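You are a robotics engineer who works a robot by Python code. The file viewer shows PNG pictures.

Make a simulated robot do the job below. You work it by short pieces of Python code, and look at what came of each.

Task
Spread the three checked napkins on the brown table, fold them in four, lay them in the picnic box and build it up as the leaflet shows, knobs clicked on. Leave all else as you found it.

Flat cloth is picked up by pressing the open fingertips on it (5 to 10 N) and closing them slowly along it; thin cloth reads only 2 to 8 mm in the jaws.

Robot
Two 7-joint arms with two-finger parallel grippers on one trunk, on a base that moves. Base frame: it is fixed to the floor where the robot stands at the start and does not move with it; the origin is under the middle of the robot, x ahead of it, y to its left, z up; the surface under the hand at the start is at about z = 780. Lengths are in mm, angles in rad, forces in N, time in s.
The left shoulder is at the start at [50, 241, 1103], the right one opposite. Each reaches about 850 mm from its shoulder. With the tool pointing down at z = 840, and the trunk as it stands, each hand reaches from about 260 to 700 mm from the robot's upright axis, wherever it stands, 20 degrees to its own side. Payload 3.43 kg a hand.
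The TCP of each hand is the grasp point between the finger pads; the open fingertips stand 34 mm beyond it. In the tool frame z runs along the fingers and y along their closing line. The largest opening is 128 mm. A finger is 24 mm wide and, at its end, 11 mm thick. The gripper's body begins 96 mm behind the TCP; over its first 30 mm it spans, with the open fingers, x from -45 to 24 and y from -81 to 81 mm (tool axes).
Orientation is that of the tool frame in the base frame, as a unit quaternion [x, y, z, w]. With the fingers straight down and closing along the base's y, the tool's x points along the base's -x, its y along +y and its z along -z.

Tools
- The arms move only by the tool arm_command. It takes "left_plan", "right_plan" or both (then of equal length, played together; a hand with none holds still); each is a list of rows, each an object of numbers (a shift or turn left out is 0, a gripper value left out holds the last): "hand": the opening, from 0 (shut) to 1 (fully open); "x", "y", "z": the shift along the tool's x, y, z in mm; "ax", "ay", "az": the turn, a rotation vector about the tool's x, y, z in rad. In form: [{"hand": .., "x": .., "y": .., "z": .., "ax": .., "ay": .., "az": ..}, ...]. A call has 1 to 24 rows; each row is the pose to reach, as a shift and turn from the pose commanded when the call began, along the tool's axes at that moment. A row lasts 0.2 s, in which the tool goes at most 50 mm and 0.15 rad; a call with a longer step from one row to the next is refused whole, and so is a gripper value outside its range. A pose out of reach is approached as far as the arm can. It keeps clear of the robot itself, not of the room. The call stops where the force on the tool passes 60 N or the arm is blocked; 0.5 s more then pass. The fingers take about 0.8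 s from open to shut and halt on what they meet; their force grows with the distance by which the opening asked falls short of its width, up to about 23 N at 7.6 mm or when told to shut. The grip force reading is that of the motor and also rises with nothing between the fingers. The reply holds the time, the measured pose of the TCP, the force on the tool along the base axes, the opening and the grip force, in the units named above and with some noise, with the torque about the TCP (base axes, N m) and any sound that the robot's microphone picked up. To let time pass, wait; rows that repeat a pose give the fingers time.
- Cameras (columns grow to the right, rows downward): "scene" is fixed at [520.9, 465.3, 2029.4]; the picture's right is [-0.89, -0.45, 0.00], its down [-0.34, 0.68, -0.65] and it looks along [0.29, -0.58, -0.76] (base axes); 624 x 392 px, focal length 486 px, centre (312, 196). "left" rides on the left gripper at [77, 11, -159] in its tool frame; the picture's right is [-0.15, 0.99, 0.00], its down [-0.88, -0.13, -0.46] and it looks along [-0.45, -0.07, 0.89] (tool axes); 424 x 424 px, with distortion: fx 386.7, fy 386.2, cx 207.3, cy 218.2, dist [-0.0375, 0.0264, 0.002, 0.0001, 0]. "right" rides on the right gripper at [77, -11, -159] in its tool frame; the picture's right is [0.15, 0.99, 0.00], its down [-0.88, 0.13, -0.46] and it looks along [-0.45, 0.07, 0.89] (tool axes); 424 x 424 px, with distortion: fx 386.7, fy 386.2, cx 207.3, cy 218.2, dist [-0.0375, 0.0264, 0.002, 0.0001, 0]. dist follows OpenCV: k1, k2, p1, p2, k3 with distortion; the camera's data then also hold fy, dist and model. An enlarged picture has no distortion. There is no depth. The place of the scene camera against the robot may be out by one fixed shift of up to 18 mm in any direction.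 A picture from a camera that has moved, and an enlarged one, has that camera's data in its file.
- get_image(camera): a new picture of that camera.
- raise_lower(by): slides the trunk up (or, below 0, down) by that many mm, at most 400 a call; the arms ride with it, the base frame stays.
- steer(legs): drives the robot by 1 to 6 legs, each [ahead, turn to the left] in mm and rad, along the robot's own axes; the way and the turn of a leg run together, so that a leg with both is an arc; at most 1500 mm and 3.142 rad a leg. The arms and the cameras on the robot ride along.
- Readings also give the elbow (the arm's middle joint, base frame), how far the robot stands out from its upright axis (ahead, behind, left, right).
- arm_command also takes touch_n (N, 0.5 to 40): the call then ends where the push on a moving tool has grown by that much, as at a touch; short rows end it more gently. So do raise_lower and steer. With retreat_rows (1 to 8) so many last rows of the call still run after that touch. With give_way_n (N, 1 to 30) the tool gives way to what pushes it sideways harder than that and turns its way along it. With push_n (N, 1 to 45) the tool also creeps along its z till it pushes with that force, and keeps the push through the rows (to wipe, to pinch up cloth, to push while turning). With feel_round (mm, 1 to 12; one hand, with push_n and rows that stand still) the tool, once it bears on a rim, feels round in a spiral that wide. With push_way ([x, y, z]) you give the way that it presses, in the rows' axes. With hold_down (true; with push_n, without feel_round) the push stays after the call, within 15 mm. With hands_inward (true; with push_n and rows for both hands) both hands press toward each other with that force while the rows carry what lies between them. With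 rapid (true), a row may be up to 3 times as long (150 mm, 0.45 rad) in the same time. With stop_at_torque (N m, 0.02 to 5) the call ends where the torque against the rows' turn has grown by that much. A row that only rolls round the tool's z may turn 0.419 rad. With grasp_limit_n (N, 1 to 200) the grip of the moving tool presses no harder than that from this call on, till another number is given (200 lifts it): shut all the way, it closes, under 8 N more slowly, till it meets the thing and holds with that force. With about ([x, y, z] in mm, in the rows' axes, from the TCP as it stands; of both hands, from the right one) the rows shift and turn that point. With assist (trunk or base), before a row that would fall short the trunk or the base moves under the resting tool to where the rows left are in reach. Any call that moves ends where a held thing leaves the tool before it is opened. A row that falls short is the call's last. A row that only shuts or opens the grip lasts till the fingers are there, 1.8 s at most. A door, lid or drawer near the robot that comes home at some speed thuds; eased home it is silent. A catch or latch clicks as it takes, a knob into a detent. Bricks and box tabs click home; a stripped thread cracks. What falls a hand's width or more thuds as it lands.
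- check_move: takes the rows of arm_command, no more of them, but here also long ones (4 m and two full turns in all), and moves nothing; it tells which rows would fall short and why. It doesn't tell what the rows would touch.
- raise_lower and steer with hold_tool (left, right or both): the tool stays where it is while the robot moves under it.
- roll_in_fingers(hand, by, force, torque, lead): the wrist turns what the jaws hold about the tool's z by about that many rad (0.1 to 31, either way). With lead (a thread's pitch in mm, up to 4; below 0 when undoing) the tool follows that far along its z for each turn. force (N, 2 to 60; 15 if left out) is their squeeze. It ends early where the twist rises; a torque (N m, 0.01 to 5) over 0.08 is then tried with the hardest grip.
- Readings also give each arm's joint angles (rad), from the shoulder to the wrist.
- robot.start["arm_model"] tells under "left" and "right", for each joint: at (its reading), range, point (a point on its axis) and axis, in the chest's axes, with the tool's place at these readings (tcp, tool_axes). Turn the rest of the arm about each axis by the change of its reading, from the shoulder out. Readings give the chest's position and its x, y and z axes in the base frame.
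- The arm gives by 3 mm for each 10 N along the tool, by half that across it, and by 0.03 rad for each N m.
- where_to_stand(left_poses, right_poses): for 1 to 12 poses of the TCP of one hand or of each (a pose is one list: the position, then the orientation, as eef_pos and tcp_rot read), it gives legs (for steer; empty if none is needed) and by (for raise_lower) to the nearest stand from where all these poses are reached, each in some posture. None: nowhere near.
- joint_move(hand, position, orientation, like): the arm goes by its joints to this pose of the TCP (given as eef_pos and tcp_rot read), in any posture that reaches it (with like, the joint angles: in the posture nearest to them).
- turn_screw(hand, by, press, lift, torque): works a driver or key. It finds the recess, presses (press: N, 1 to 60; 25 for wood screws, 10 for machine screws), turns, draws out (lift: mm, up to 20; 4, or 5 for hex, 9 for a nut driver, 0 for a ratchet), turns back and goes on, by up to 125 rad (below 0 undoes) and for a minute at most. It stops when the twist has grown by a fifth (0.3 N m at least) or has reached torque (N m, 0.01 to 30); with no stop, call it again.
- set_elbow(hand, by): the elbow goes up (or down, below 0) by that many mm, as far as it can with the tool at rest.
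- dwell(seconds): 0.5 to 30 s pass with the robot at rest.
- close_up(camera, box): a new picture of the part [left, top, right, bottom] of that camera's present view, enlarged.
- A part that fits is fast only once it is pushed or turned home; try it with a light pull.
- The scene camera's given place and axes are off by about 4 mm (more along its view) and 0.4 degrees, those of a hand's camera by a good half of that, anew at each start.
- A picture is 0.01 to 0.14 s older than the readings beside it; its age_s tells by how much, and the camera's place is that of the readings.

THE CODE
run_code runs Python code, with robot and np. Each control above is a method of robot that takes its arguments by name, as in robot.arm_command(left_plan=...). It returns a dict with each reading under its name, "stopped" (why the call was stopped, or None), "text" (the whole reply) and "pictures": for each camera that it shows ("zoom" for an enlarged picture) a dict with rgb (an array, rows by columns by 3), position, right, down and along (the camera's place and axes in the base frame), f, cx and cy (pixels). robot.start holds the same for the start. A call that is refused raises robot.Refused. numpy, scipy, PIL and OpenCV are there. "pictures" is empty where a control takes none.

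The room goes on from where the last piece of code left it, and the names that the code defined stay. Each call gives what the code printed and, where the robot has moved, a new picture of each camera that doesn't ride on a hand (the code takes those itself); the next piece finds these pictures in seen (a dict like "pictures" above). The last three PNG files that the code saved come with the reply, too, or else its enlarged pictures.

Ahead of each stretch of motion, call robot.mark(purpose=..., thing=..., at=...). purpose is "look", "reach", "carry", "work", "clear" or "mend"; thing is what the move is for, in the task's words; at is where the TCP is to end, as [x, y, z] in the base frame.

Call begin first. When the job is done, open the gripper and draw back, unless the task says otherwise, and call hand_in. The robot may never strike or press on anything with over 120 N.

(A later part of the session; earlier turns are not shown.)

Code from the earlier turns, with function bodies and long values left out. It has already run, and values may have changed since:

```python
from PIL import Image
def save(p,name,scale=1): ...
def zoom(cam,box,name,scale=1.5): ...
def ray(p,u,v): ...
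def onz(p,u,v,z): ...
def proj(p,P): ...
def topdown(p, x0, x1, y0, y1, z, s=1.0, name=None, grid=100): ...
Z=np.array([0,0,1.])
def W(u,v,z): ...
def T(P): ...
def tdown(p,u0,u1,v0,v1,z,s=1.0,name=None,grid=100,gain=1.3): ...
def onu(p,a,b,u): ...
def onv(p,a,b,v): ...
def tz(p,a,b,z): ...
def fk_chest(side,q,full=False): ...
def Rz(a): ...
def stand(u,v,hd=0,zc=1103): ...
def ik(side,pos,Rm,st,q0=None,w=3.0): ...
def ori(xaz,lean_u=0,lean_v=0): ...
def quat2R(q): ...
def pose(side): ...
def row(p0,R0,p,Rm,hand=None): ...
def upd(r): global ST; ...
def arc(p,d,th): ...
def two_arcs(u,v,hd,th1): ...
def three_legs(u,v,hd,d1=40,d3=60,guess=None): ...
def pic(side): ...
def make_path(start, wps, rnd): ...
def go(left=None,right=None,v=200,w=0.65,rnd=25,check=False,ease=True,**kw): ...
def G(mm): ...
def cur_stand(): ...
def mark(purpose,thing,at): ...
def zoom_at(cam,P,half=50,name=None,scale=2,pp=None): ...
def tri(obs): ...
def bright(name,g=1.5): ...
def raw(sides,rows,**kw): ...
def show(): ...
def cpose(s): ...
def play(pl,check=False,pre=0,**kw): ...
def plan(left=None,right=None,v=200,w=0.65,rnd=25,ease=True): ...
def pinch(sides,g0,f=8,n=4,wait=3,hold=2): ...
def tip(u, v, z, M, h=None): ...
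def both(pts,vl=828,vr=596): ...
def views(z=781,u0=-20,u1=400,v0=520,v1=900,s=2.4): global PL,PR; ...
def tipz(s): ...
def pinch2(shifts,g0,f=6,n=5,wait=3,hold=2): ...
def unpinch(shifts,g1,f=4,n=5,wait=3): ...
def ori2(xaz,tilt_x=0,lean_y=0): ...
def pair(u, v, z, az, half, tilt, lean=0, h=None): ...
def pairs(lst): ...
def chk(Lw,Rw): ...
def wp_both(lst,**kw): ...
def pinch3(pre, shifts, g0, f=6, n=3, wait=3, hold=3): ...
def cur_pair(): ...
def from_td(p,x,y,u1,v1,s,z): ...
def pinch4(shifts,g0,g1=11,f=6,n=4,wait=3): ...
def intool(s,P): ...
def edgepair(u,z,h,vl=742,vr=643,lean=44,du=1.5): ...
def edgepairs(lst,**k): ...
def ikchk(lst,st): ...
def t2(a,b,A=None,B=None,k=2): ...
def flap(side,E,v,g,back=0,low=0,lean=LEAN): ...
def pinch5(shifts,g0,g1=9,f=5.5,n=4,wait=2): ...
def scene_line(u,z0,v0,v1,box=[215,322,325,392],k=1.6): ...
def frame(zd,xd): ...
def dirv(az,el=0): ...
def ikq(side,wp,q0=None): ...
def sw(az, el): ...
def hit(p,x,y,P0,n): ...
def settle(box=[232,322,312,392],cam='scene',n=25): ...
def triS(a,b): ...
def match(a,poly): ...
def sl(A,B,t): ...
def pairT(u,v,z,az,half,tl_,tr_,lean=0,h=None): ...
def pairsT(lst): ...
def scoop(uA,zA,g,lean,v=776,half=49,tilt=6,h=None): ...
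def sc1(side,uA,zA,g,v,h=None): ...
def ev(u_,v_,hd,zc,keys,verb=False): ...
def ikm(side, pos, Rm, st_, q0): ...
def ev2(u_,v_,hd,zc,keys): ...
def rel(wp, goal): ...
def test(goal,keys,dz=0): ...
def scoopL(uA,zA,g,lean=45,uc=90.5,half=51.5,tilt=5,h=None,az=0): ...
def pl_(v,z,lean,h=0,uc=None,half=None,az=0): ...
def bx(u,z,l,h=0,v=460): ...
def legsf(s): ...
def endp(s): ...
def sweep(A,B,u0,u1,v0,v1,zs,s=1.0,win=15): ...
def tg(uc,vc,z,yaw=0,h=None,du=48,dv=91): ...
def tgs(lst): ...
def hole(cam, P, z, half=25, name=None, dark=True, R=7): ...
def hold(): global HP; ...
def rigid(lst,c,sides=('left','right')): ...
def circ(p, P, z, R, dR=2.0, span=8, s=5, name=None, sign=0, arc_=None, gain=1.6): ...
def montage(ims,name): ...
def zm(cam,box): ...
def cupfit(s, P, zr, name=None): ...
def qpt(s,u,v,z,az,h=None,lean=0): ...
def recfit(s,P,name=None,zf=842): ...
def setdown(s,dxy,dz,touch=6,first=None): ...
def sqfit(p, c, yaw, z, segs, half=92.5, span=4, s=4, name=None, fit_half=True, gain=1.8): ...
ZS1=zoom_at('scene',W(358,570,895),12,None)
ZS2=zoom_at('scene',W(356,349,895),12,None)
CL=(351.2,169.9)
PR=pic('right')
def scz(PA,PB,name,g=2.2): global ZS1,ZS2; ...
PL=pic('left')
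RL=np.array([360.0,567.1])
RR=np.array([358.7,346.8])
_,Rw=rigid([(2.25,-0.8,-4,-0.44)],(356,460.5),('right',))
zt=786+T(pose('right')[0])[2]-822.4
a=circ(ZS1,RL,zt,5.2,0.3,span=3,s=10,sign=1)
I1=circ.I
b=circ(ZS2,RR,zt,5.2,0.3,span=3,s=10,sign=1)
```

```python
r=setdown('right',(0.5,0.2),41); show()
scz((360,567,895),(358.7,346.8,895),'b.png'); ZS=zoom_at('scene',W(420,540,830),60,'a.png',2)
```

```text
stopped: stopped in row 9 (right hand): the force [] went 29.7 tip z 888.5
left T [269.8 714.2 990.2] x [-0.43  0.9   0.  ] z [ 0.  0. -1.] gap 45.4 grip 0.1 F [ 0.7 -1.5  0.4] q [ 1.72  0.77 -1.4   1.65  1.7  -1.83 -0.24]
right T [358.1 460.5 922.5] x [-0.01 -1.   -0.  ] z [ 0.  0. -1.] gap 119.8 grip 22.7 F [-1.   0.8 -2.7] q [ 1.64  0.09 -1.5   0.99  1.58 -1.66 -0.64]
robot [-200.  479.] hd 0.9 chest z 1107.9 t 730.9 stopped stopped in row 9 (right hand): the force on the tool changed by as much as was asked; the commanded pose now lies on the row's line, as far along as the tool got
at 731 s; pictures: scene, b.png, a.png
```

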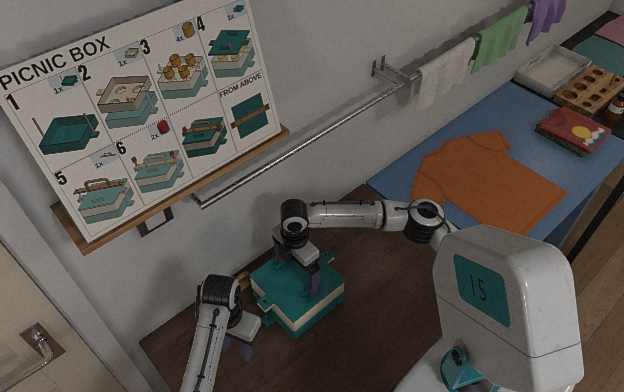

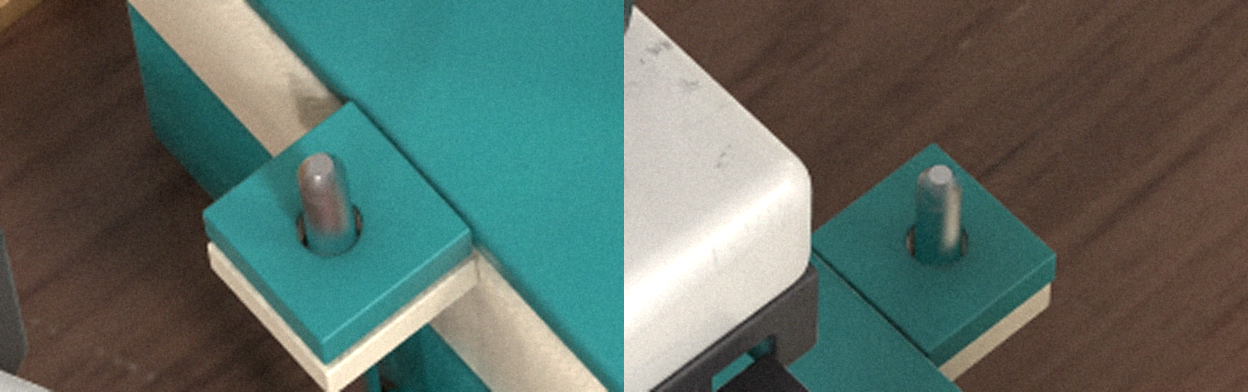

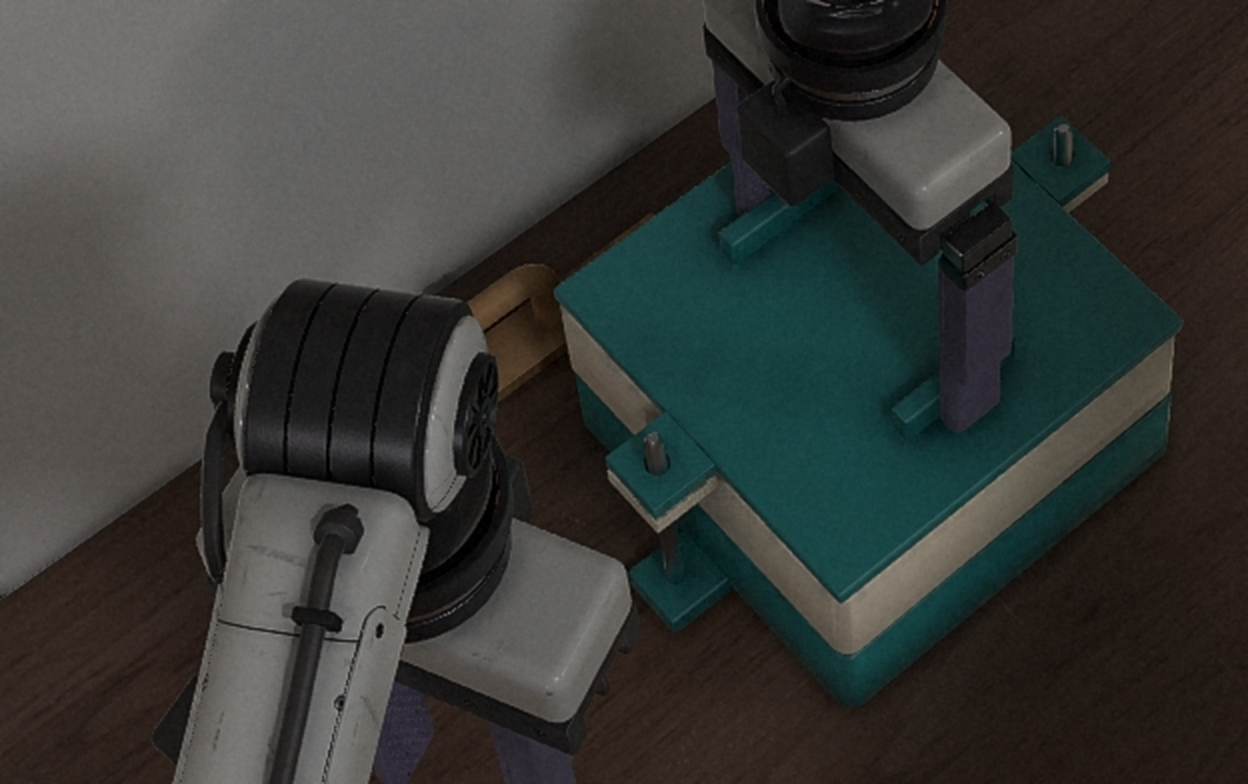

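```python
u_,v_,_=T(pose('right')[0])
mark('clear','lid',W(u_,v_,965))
r=go(None,[qpt('right',u_,v_,889,-90.4,1.0),qpt('right',u_,v_,922,-90.4,1.0)],v=[10,120],rnd=2,pre=1)
Rw=[qpt('right',372,420,945,-105,G(115),2),qpt('right',455,255,930,-158,G(70),11),qpt('right',488,192,880,-180,G(46),15),qpt('right',491,188,842,-180,G(46),15)]
Lw=[qpt('left',320,690,955,108,G(46),4),qpt('left',450,612,930,94,G(42),15),qpt('left',490,588,895,90,G(40),18),qpt('left',494,587,868,90,G(40),18)]
print(chk(Lw+[qpt('left',499,587,808,90,G(40),18)],Rw+[qpt('right',492,188,786,-180,G(46),15)])); mark('reach','handle',Lw[-1][0]-Z*60)
r=go(Lw,Rw,v=[170,220,180,100],w=0.72,rnd=12); show()
PL=pic('left'); PR=pic('right'); save(PL,'a.png',2); save(PR,'b.png',2); ZS=zoom_at('scene',W(420,540,830),60,'c.png',2)
```

```text
every row is in reach
left T [483.4 586.9 899.7] x [0. 1. 0.] z [ 0.31  0.   -0.95] gap 39.4 grip 0.0 F [-0.9 -1.8 -0.1] q [ 1.56  0.11 -1.49  0.73  1.33 -1.36 -0.95]
right T [480.9 187.1 875.3] x [-0.96  0.   -0.26] z [ 0.26 -0.01 -0.96] gap 45.1 grip 0.1 F [-2.  -0.4 -1.6] q [ 1.52  0.52 -1.48  0.86  1.4  -1.34  0.36]
robot [-200.  479.] hd 0.9 chest z 1111.6 t 735.9 stopped None
at 736 s; pictures: scene, a.png, b.png, c.png
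```

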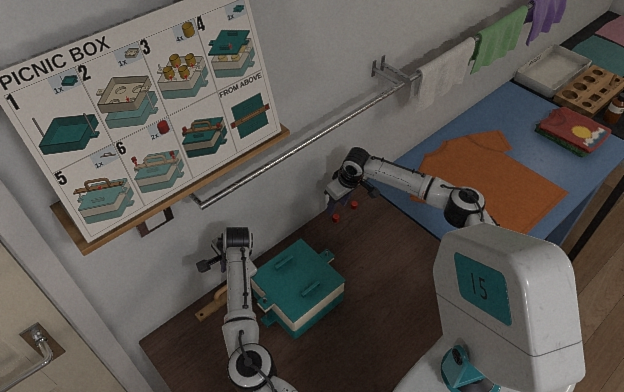

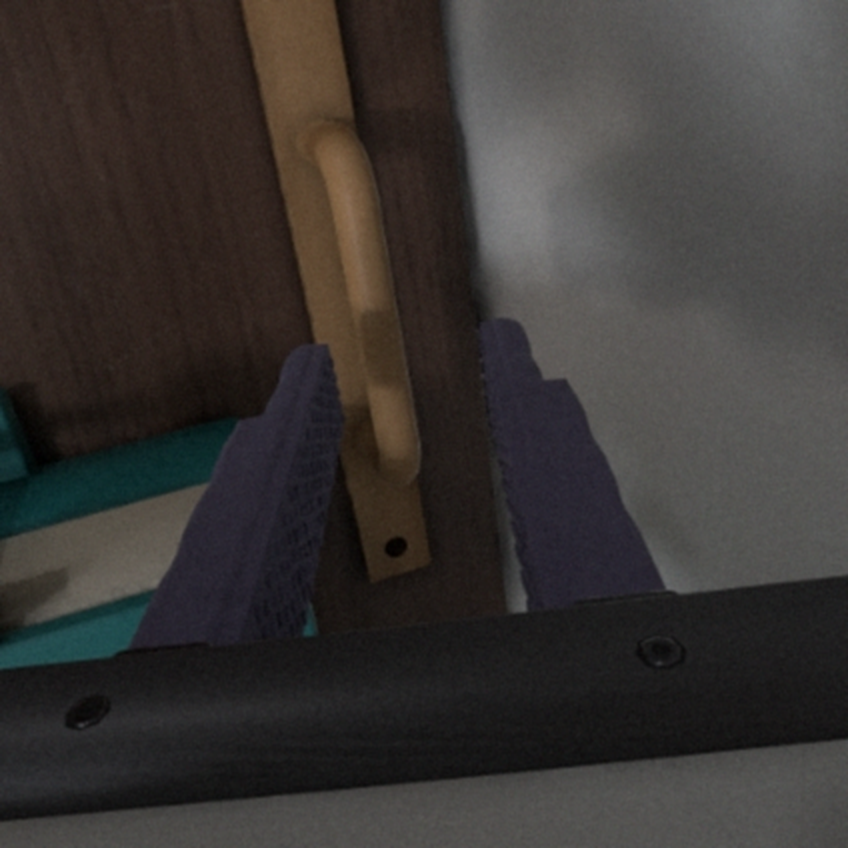

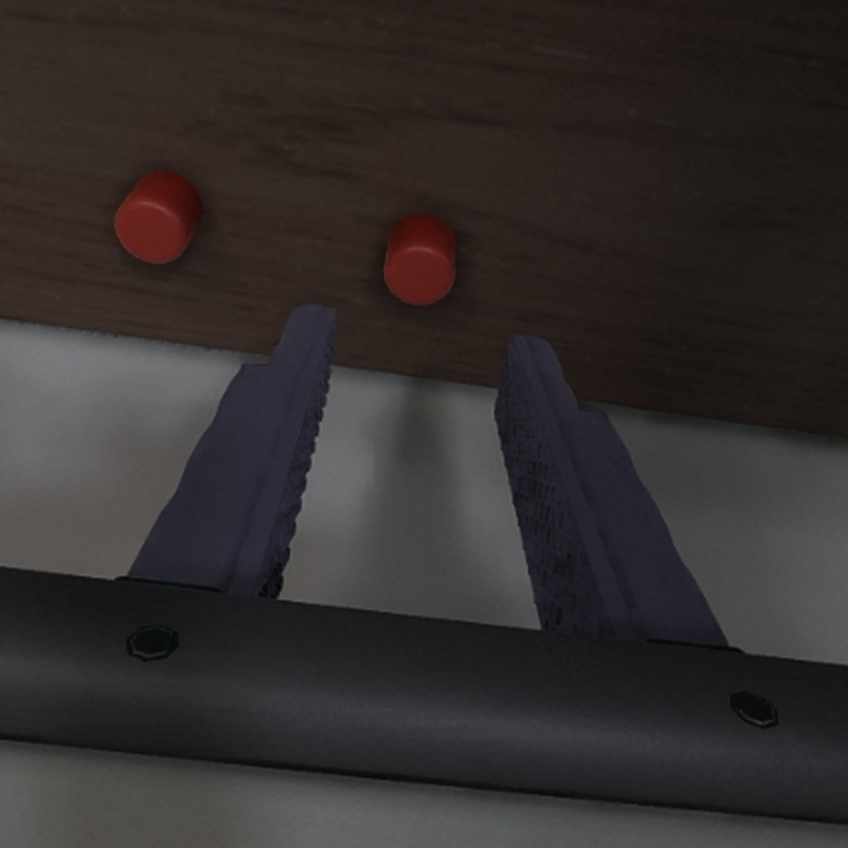

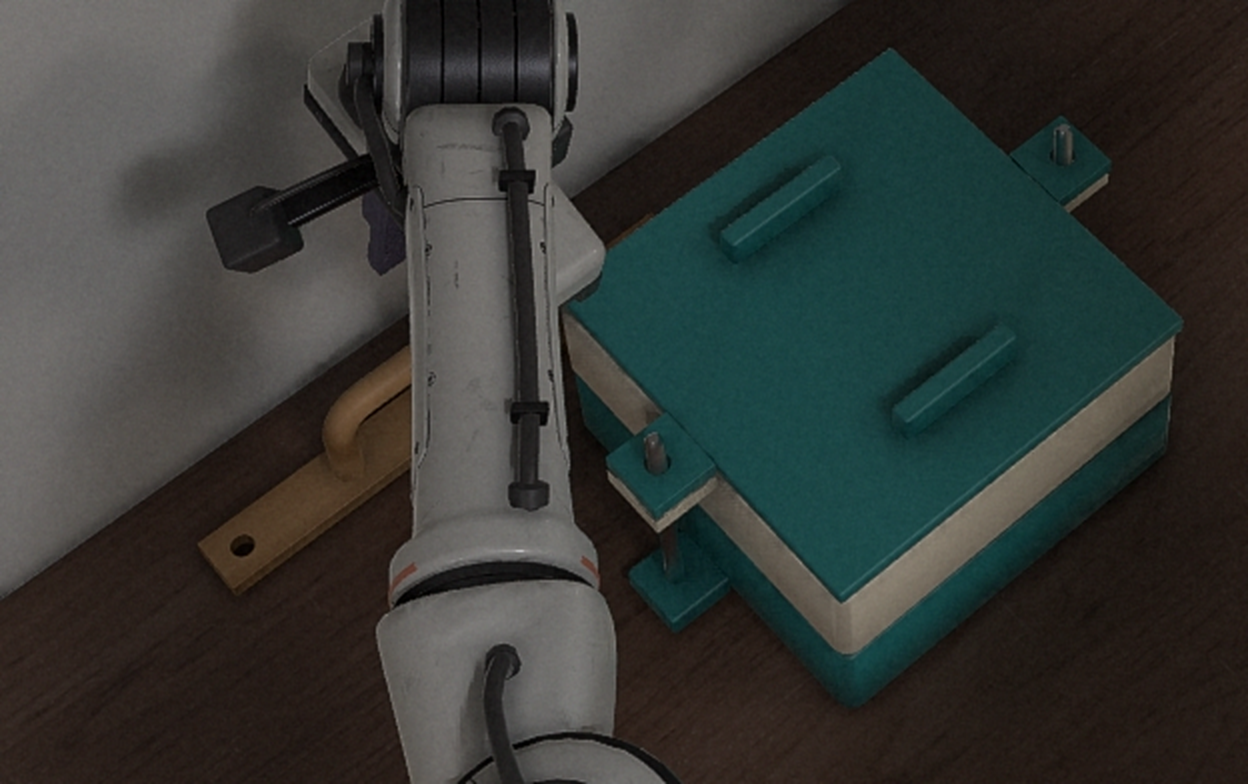

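```python
print('back edge',[tz(PL,x/2,y/2,780).round(1) for x,y in [(441,10),(470,230),(506,605)]],[tz(PR,x/2,y/2,780).round(1) for x,y in [(10,320),(840,437)]])
print('bar far edge',[tz(PL,x/2,y/2,787).round(1) for x,y in [(337,10),(351,100),(430,565)]])
print('bar near edge',[tz(PL,x/2,y/2,780).round(1) for x,y in [(243,10),(300,280),(369,582)]])
print('hole R',tz(PL,396/2,546/2,787).round(1),' hole L scene',tz(ZS,242/2,545/2,787).round(1))
# grip bar: centre line at u=495 -> height
for x,y in [(357,215),(381,345),(393,420)]: print('grip',onu(PL,x/2,y/2,495.3).round(1))
print('grip scene',onu(ZS,385/2,377/2,495.5).round(1))
print('grip width',tz(PL,358/2,345/2,822).round(1),tz(PL,403/2,338/2,822).round(1))
ims=[]
for nm,P_ in [('K1',(489,189)),('K2',(487,107))]:
    zp=zoom_at('right',W(P_[0],P_[1],792),32,None,1,PR)
    for z_ in (800,): print(nm,circ(zp,P_,z_,11,1.5,span=6,s=8,sign=-1,arc_=[(-100,100)])); ims.append(circ.I)
    print(nm,'base',circ(zp,P_,780,11,1.5,span=6,s=8,sign=-1,arc_=[(110,240)] if nm=='K1' else [(80,210)])); ims.append(circ.I)
montage(ims,'a.png'); tdown(PL,440,560,440,720,787,3.5,'b.png',20,1.6)
```

```text
back edge [array([544.9, 673.2, 780. ]), array([546.1, 598.9, 780. ]), array([542.6, 420.6, 780. ])] [array([540.5,  42.2, 780. ]), array([542.5, 359.2, 780. ])]
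bar far edge [array([508.1, 677.4, 787. ]), array([507.7, 650.9, 787. ]), array([507.6, 461.9, 787. ])]
bar near edge [array([480.1, 681.7, 780. ]), array([479.6, 594.6, 780. ]), array([480.9, 457.9, 780. ])]
hole R [494.4 476.8 787. ]  hole L scene [495.1 695.1 787. ]
grip [495.3 620.7 822.4]
grip [495.3 579.  823.8]
grip [495.3 550.9 821.7]
grip scene [495.5 613.  832.1]
grip width [488.2 580.3 822. ] [503.3 578.9 822. ]
K1 (array([487.16, 185.86, 800.  ]), np.float64(10.55))
K1 base (array([496.08, 186.45, 780.  ]), np.float64(9.5))
K2 (array([485.29, 103.99, 800.  ]), np.float64(10.57))
K2 base (array([494.91,  99.09, 780.  ]), np.float64(9.5))
at 736 s; pictures: a.png, b.png
```

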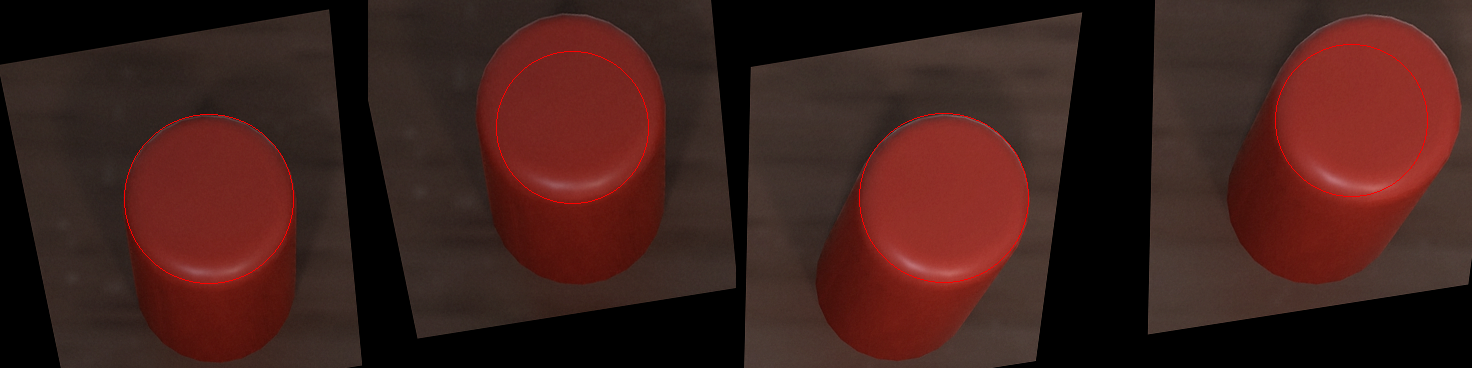

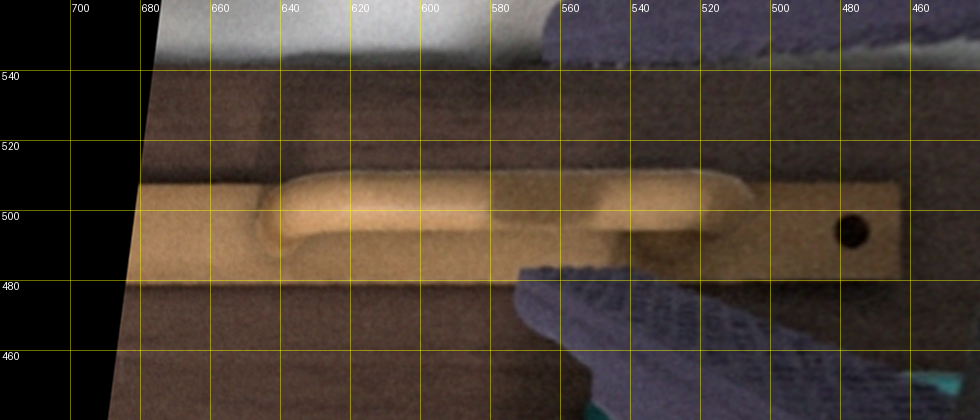

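```python
Lw=[qpt('left',496,588.3,840,90,G(34),18),qpt('left',499.3,588.3,817.5,90,G(28),18)]
Rw=[qpt('right',489.5,184.5,812,-180,G(40),15),qpt('right',489.5,184.5,787,-180,G(34),15)]
print(chk(Lw,Rw)); mark('reach','handle',Lw[-1][0])
r=go(Lw,Rw,v=[90,55],rnd=4); show()
PL0=pic('left'); save(PL0,'c.png',2)
if not r['stopped']:
    r=raw(['left','right'],[{'hand':0.0}]); show()
PL=pic('left'); PR=pic('right'); save(PL,'a.png',2); save(PR,'b.png',2)
```

```text
every row is in reach
left T [488.8 588.2 850.7] x [-0.  1. -0.] z [ 0.31  0.   -0.95] gap 28.3 grip 0.1 F [-0.3 -1.3  1.6] q [ 1.48  0.08 -1.49  0.66  1.29 -1.28 -0.98]
right T [480.2 184.8 820.6] x [-0.97 -0.   -0.26] z [ 0.26  0.   -0.97] gap 34.0 grip 0.2 F [-0.5 -0.5 -1.3] q [ 1.42  0.52 -1.48  0.83  1.38 -1.25  0.34]
robot [-200.  479.] hd 0.9 chest z 1111.6 t 737.6 stopped None
left T [488.9 588.3 850.7] x [-0.  1. -0.] z [ 0.31  0.   -0.95] gap 12.8 grip 23.0 F [ 0.1 -1.3  1.6] q [ 1.48  0.08 -1.49  0.66  1.29 -1.28 -0.98]
right T [480.3 184.8 820.5] x [-0.97 -0.   -0.26] z [ 0.26  0.   -0.97] gap 20.9 grip 22.7 F [-0.3 -0.8 -1.2] q [ 1.42  0.52 -1.48  0.83  1.38 -1.25  0.34]
robot [-200.  479.] hd 0.9 chest z 1111.6 t 738.3 stopped None
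at 738 s; pictures: scene, c.png, a.png, b.png
```

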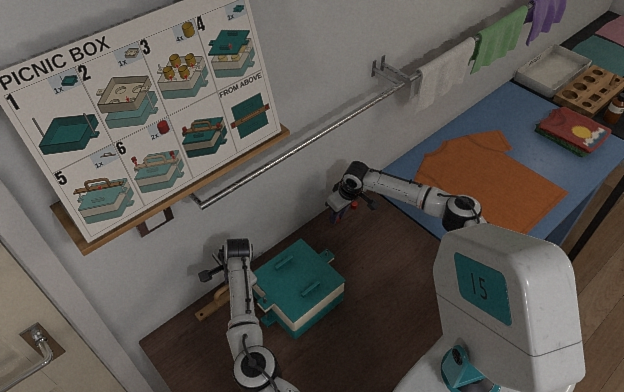

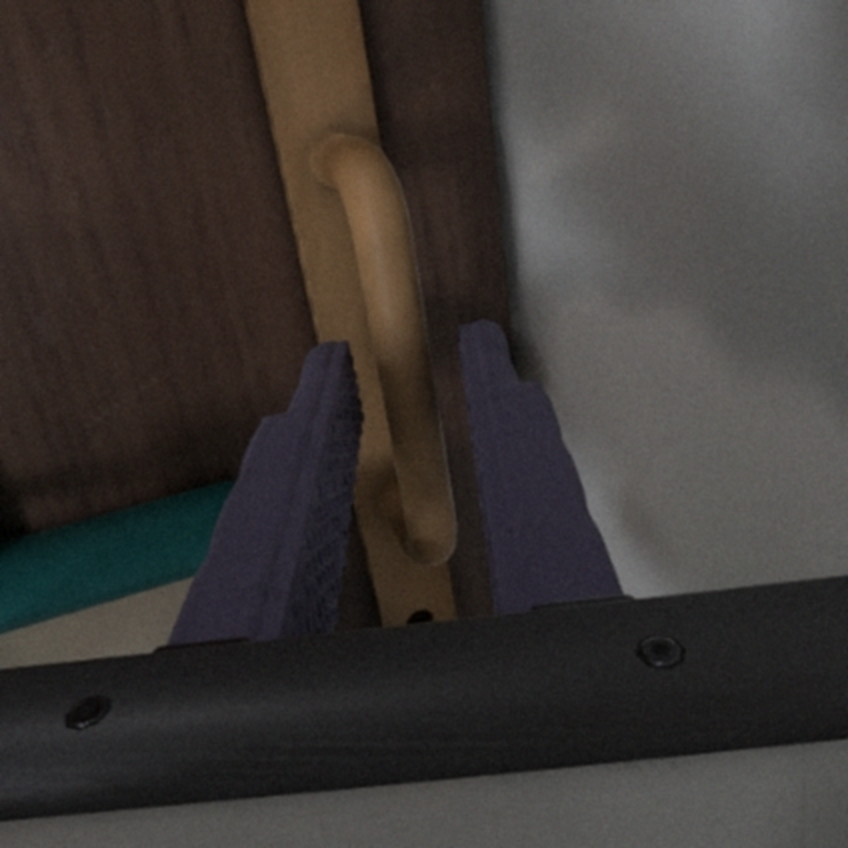

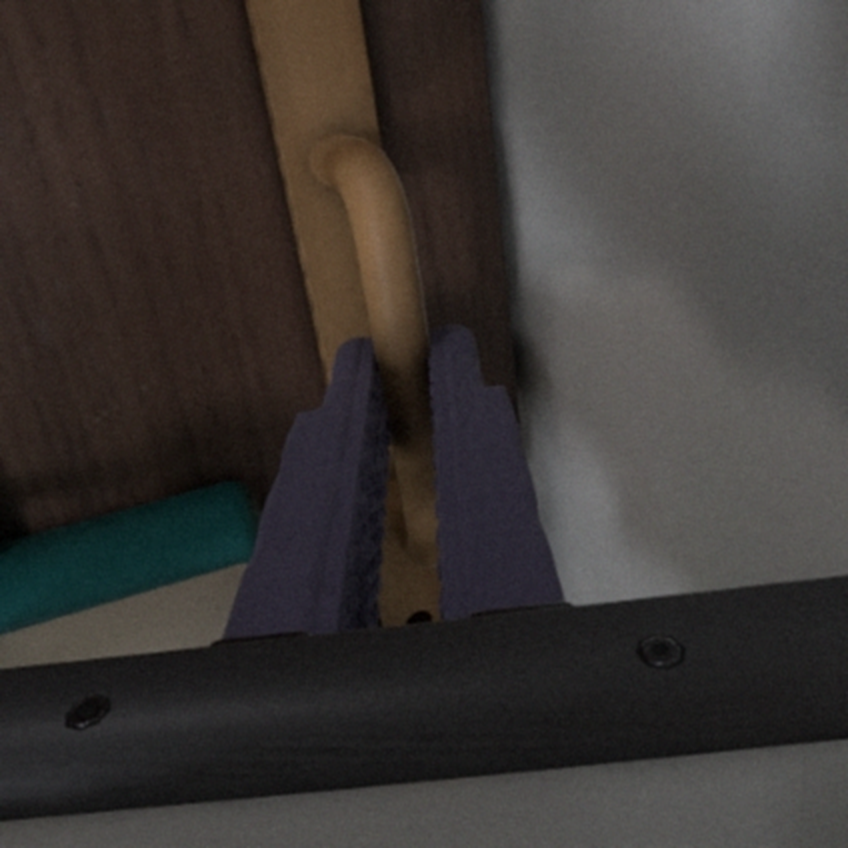

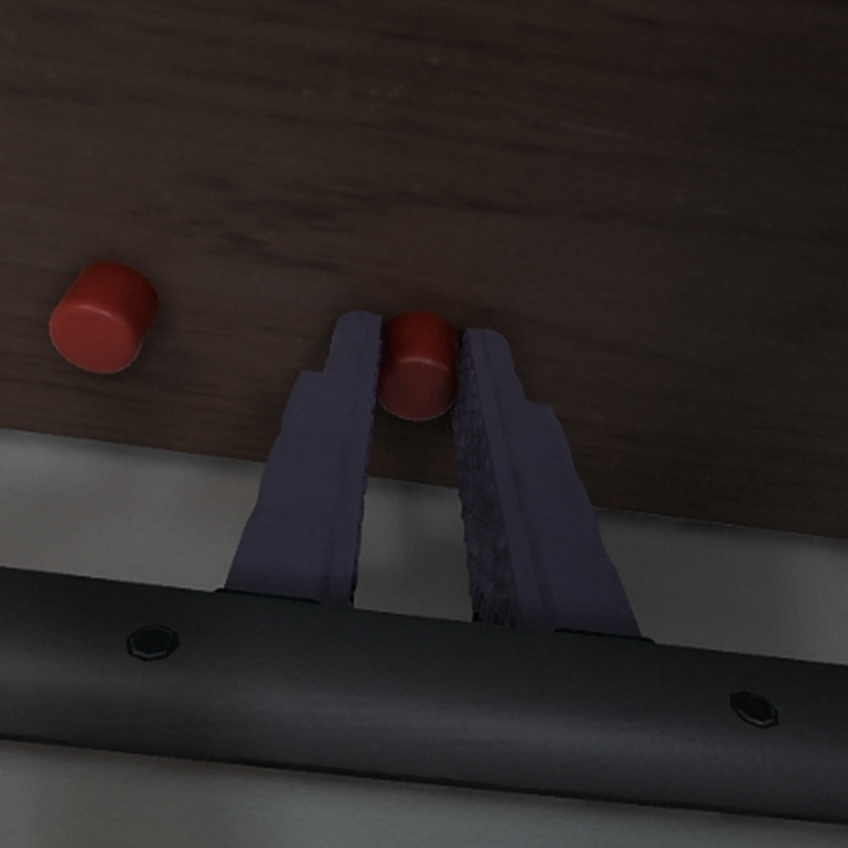

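```python
zp=zoom_at('right',W(487,185,792),35,None,1,PR)
k_top=circ(zp,(487.1,186),800,10.55,0.3,span=3,s=8,sign=-1,arc_=[(-55,55)]); I1=circ.I
k_bot=circ(zp,(487.1,186),780,10.55,0.1,span=2.5,s=8,sign=-1,arc_=[(125,235)]); montage([I1,circ.I],'c.png'); print(k_top,k_bot)
pK,RK=pose('right'); offK=k_bot[0]-T(pK); print('knob base from TCP',offK)
hold(); zH=T(pose('left')[0])[2]
Lw,_=rigid([(0,0,60),(-6,-10,128),(-70,-70,152,-0.2),(-134,-125,150,-0.45),(-137.1,-128.1,139,-0.45)],(495.6,588.3),('left',))
Rw=[qpt('right',487,186,830,-180,None,15),qpt('right',460,205,890,-180,None,15),qpt('right',410,245,935,-180,None,15),qpt('right',370,278,945,-180,None,15),qpt('right',365,283,945,-180,None,15)]
print(chk(Lw,Rw)); mark('carry','handle',Lw[-1][0]-Z*33)
r=go(Lw,Rw,v=[110,160,170,160,60],rnd=10); show()
PL=pic('left'); PR=pic('right'); save(PR,'a.png',2); scz((359,568,912),(358,348,912),'b.png')
```

```text
(array([487.34, 185.3 , 800.  ]), np.float64(10.25)) (array([489.13, 185.38, 780.  ]), np.float64(10.65))
knob base from TCP [  8.85   0.59 -40.5 ]
every row is in reach
STOPPED stopped in row 10 (right hand): the held thing left the tool; the commanded pose is now the measured one
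left T [ 389.6  493.9 1001.4] x [0.01 1.   0.  ] z [ 0.31  0.   -0.95] gap 12.8 grip 23.4 F [-0.7 -1.2  0. ] q [ 1.75  0.09 -1.45  1.11  1.4  -1.6  -0.58]
right T [383.6 259.7 971.9] x [-0.97  0.   -0.26] z [ 0.26 -0.   -0.97] gap 0.0 grip 18.1 F [ 0.2 -1.9 -0.8] q [ 1.7   0.68 -1.47  1.46  1.46 -1.57  0.78]
robot [-200.  479.] hd 0.9 chest z 1108.4 t 740.9 stopped stopped in row 10 (right hand): the held thing left the tool; the commanded pose is now the measured one
at 741 s; pictures: scene, c.png, a.png, b.png
```

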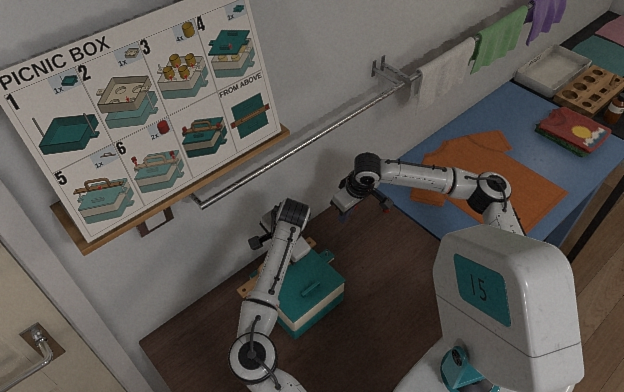

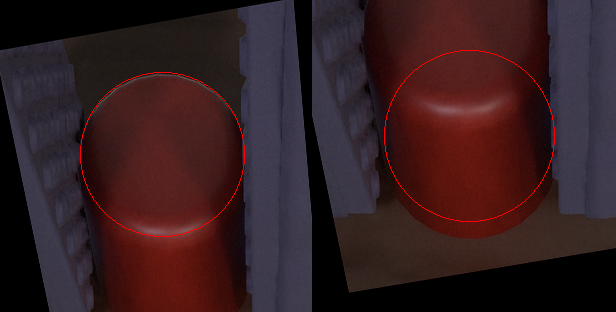

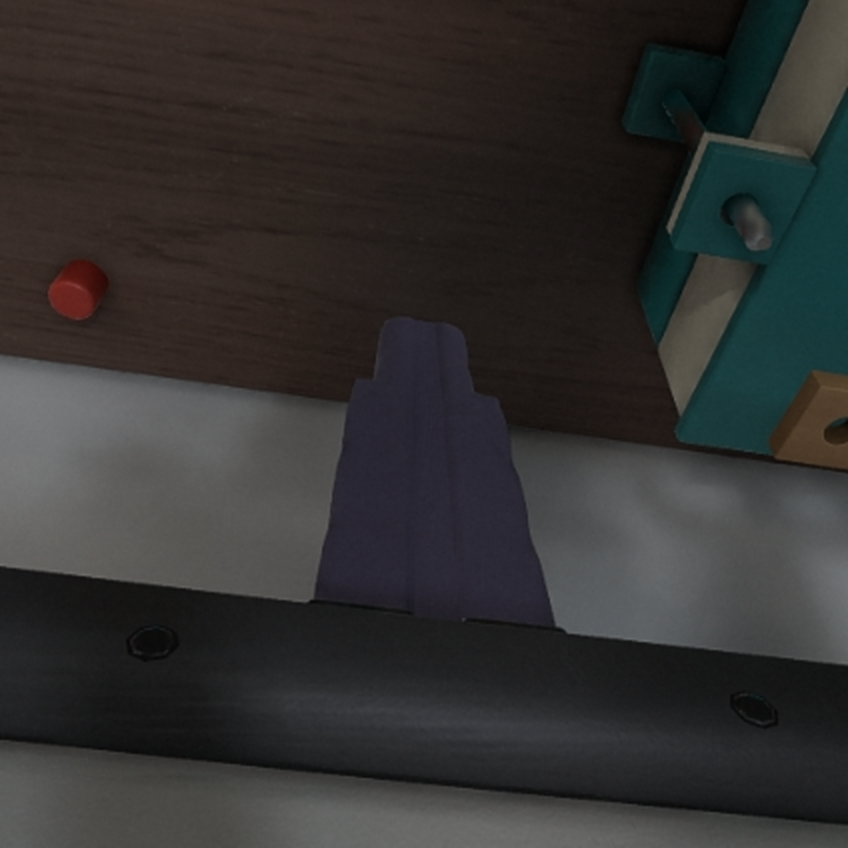

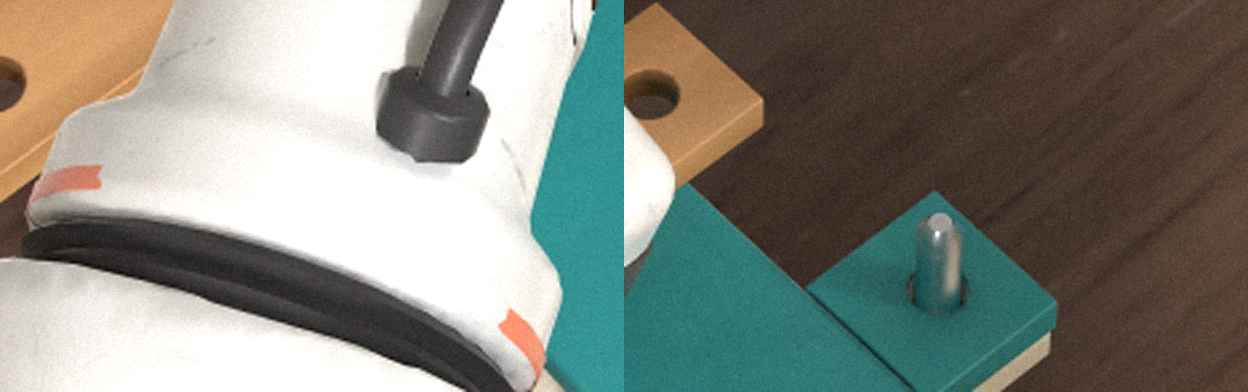

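```python
print(r['text'][-900:])
ZK=zoom('scene',[340,175,430,245],'a.png',2); bright('a.png',1.5)
PSn=pic('scene'); save(PSn,'b.png',2)
print(tz(PR,78/2,290/2,790))
```

```text
7, 0.093, -1.45, 1.114, 1.405, -1.602, -0.581]
left_elbow: [772.0, 203.0, 1165.0]
right_eef_pos: [821.2, -325.0, 971.9]
right_tcp_rot: [0.181, 0.975, -0.024, 0.129]
right_wrist_force: [-0.5, -1.8, -0.8]
right_ft_torque: [0.41, -0.19, -0.04]
right_finger_gap: 0.0
right_grasp_force: 18.1
right_joint angles: [1.695, 0.684, -1.47, 1.459, 1.461, -1.574, 0.784]
right_elbow: [489.0, -409.0, 1142.0]
left joints allow a turn about the tool's z of: [2.269, -3.665]
right joints allow a turn about the tool's z of: [2.269, -3.665]
trunk travel left (down, up): [-280.0, 121.0]
robot x, y, heading: [355.0, 88.7, -0.35]
stands out: [630.0, 280.0, 320.0, 490.0]
chest position: [351.8, 90.4, 1108.4]
chest axes: [[0.9389, -0.3443, 0.0], [0.3443, 0.9389, 0.0], [0.0, 0.0, 1.0]]
heard: thud
stops so far: 1
stopped in row 10 (right hand): the held thing left the tool; the commanded pose is now the measured one
[485.41 103.04 790.  ]
at 741 s; pictures: a.png, b.png
```

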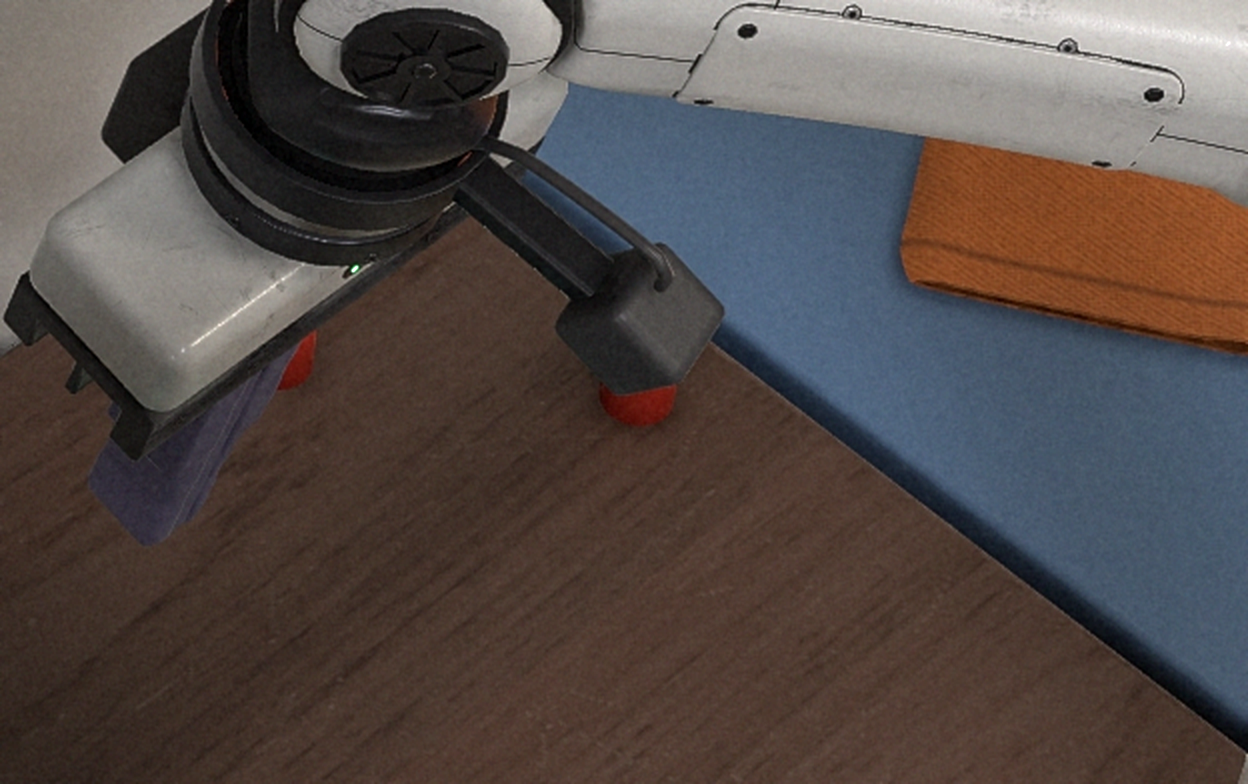

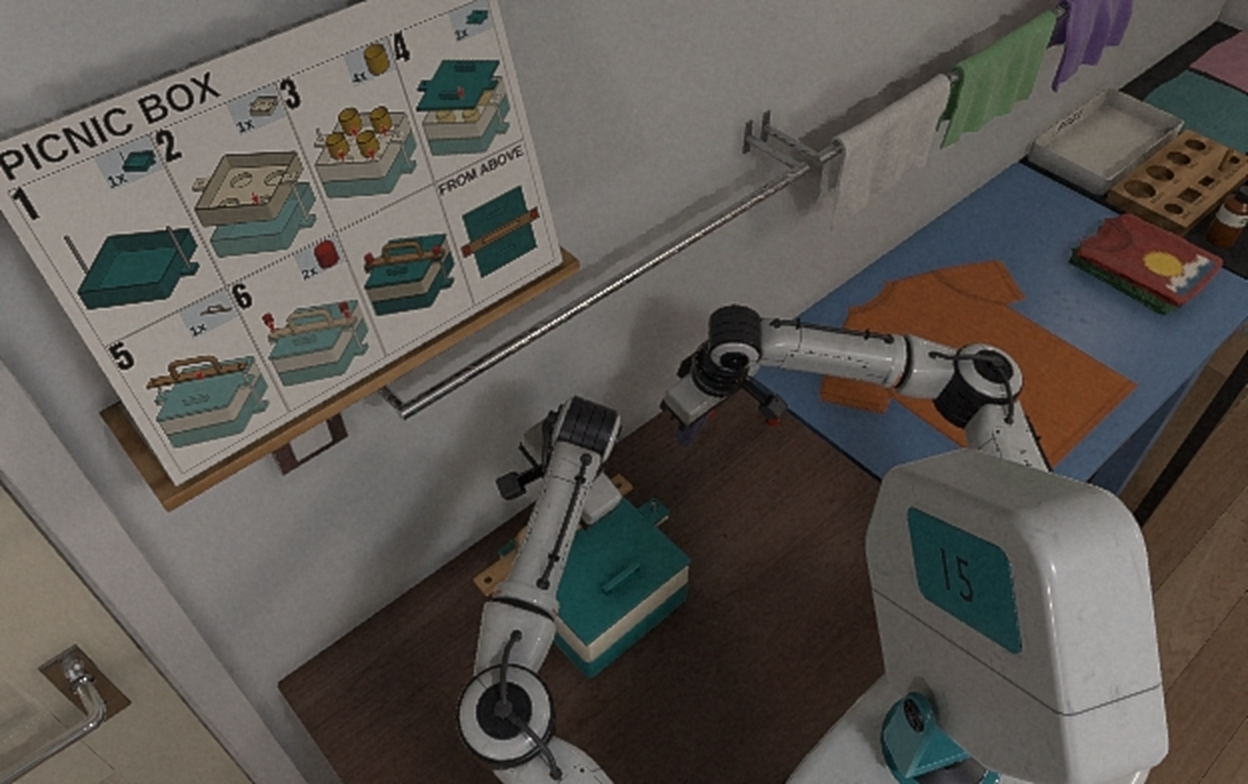

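```python
z_=settle([372,196,402,222]); save(z_,'a.png',1.5); bright('a.png',1.6)
print(tz(ZK,637/2,410/2,788).round(1)); print(robot.get_image(camera='scene').get('time'))
```

```text
settled after 1
[398.1  40.7 788. ]
None
at 741 s; pictures: a.png
```

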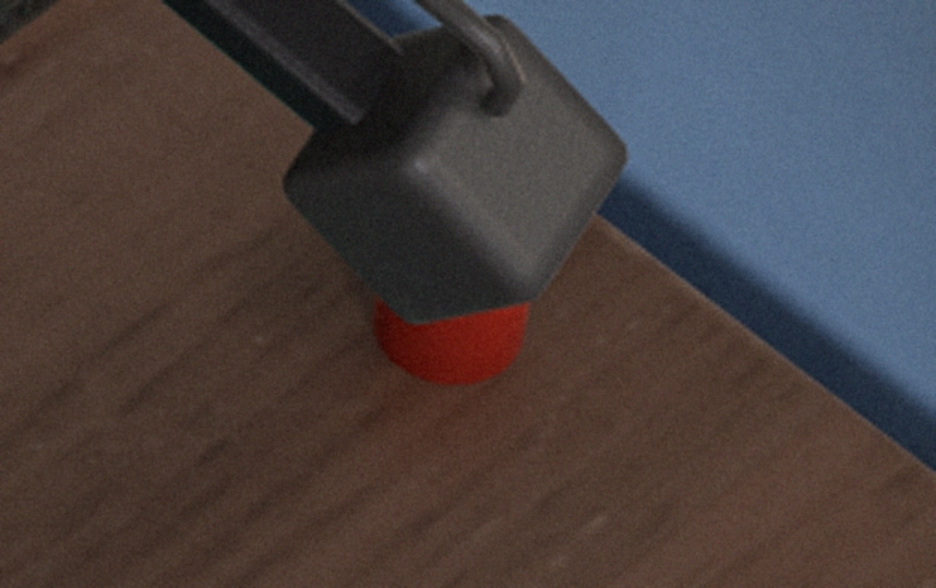

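```python
PR0=pic('right'); ZR0=zoom_at('right',W(358,350,905),35,None,1,PR0); save(ZR0,'c.png',1.5); bright('c.png',2)
Lw,_=rigid([(-134,-125,150,-0.45),(-137.1,-128.1,140,-0.45)],(495.6,588.3),('left',))
mark('carry','handle',Lw[-1][0]-Z*34)
r=go(Lw,None,v=[120,60],rnd=8); show()
PL=pic('left'); PR=pic('right'); ZR1=zoom_at('right',W(358,350,915),35,'a.png',1.5,PR); bright('a.png',2); scz((359,568,912),(358,348,912),'b.png')
```

```text
left T [351.8 459.8 990.6] x [0.01 1.   0.  ] z [ 0.31 -0.   -0.95] gap 12.8 grip 23.0 F [-0.6 -2.1  0.7] q [ 1.73  0.06 -1.45  1.24  1.39 -1.62 -0.43]
right T [383.8 259.8 971.7] x [-0.97  0.   -0.26] z [ 0.26 -0.   -0.97] gap 0.0 grip 18.0 F [ 0.2 -1.9 -1.2] q [ 1.7   0.68 -1.47  1.46  1.46 -1.57  0.78]
robot [-200.  479.] hd 0.9 chest z 1108.4 t 742.3 stopped None
at 742 s; pictures: scene, c.png, a.png, b.png
```

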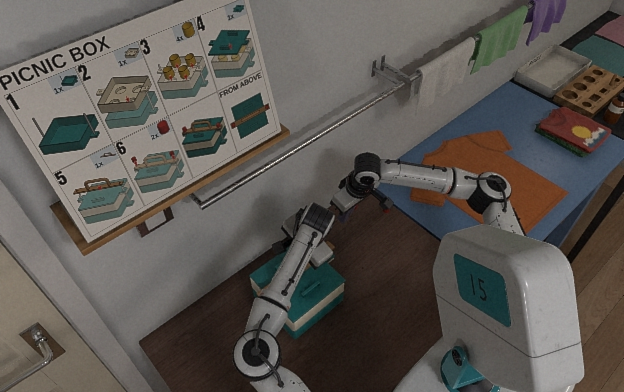

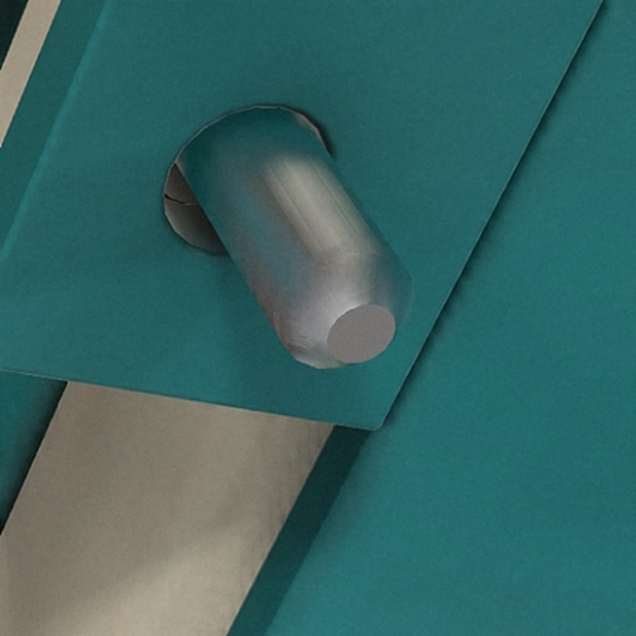

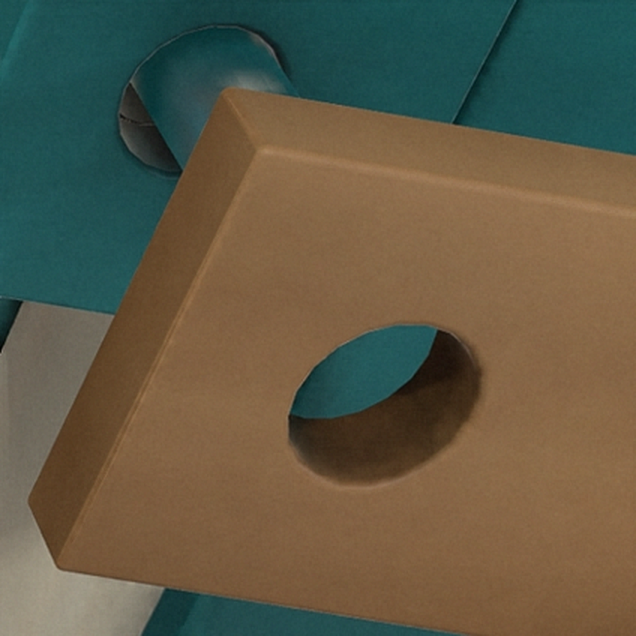

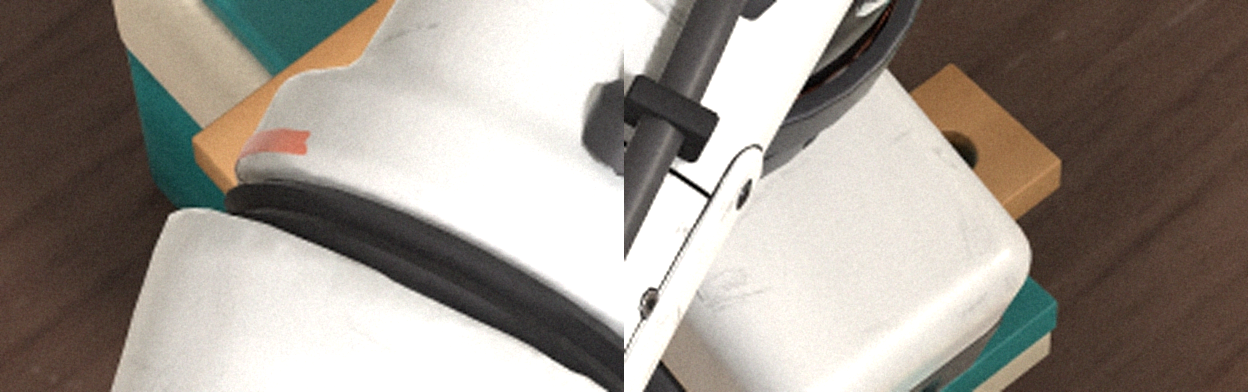

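```python
k=1.5
lug=tz(ZR0,250/k,180/k,886.5); print('lid hole',lug.round(1))
for z_ in (908,910,912,914): print(z_,tz(ZR0,362/k,333/k,z_).round(1))
b0=tz(ZR1,228/k,88/k,919.9)
for z_ in (926,927,928,929): print('top',z_,(tz(ZR1,258/k,150/k,z_)-b0).round(1),'hole',tz(ZR1,385/k,406/k,z_).round(1))
for z_ in (927.9,):
    print('scene: left far corner',tz(ZS1,194,136,z_).round(1),'right far',tz(ZS2,950-624,63,z_).round(1),'right near',tz(ZS2,1061-624,160,z_).round(1))
    print('scene far edge left',tz(ZS1,378,3,z_).round(1))
print('scene rods at 911',RL+np.array([-4*0.475,4*0.29]),RR+np.array([-4*0.475,4*0.485]))
save(PL,'a.png',2); tdown(PL,280,440,380,600,927.9,4,'b.png',20,1.5); tdown(PL,240,470,380,600,886.5,4,'c.png',20,1.5)
```

```text
lid hole [357.  350.4 886.5]
908 [356.8 351.3 908. ]
910 [355.9 350.3 910. ]
912 [355.  349.2 912. ]
914 [354.1 348.2 914. ]
top 926 [0.7 0.3 6.1] hole [357.3 350.  926. ]
top 927 [ 0.3 -0.2  7.1] hole [356.8 349.4 927. ]
top 928 [-0.1 -0.7  8.1] hole [356.3 348.9 928. ]
top 929 [-0.5 -1.2  9.1] hole [355.8 348.3 929. ]
scene: left far corner [373.9 580.  927.9] right far [371.3 333.  927.9] right near [343.8 332.8 927.9]
scene far edge left [373.1 543.1 927.9]
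scene rods at 911 [358.1  568.26] [356.8  348.74]
at 742 s; pictures: a.png, b.png, c.png
```

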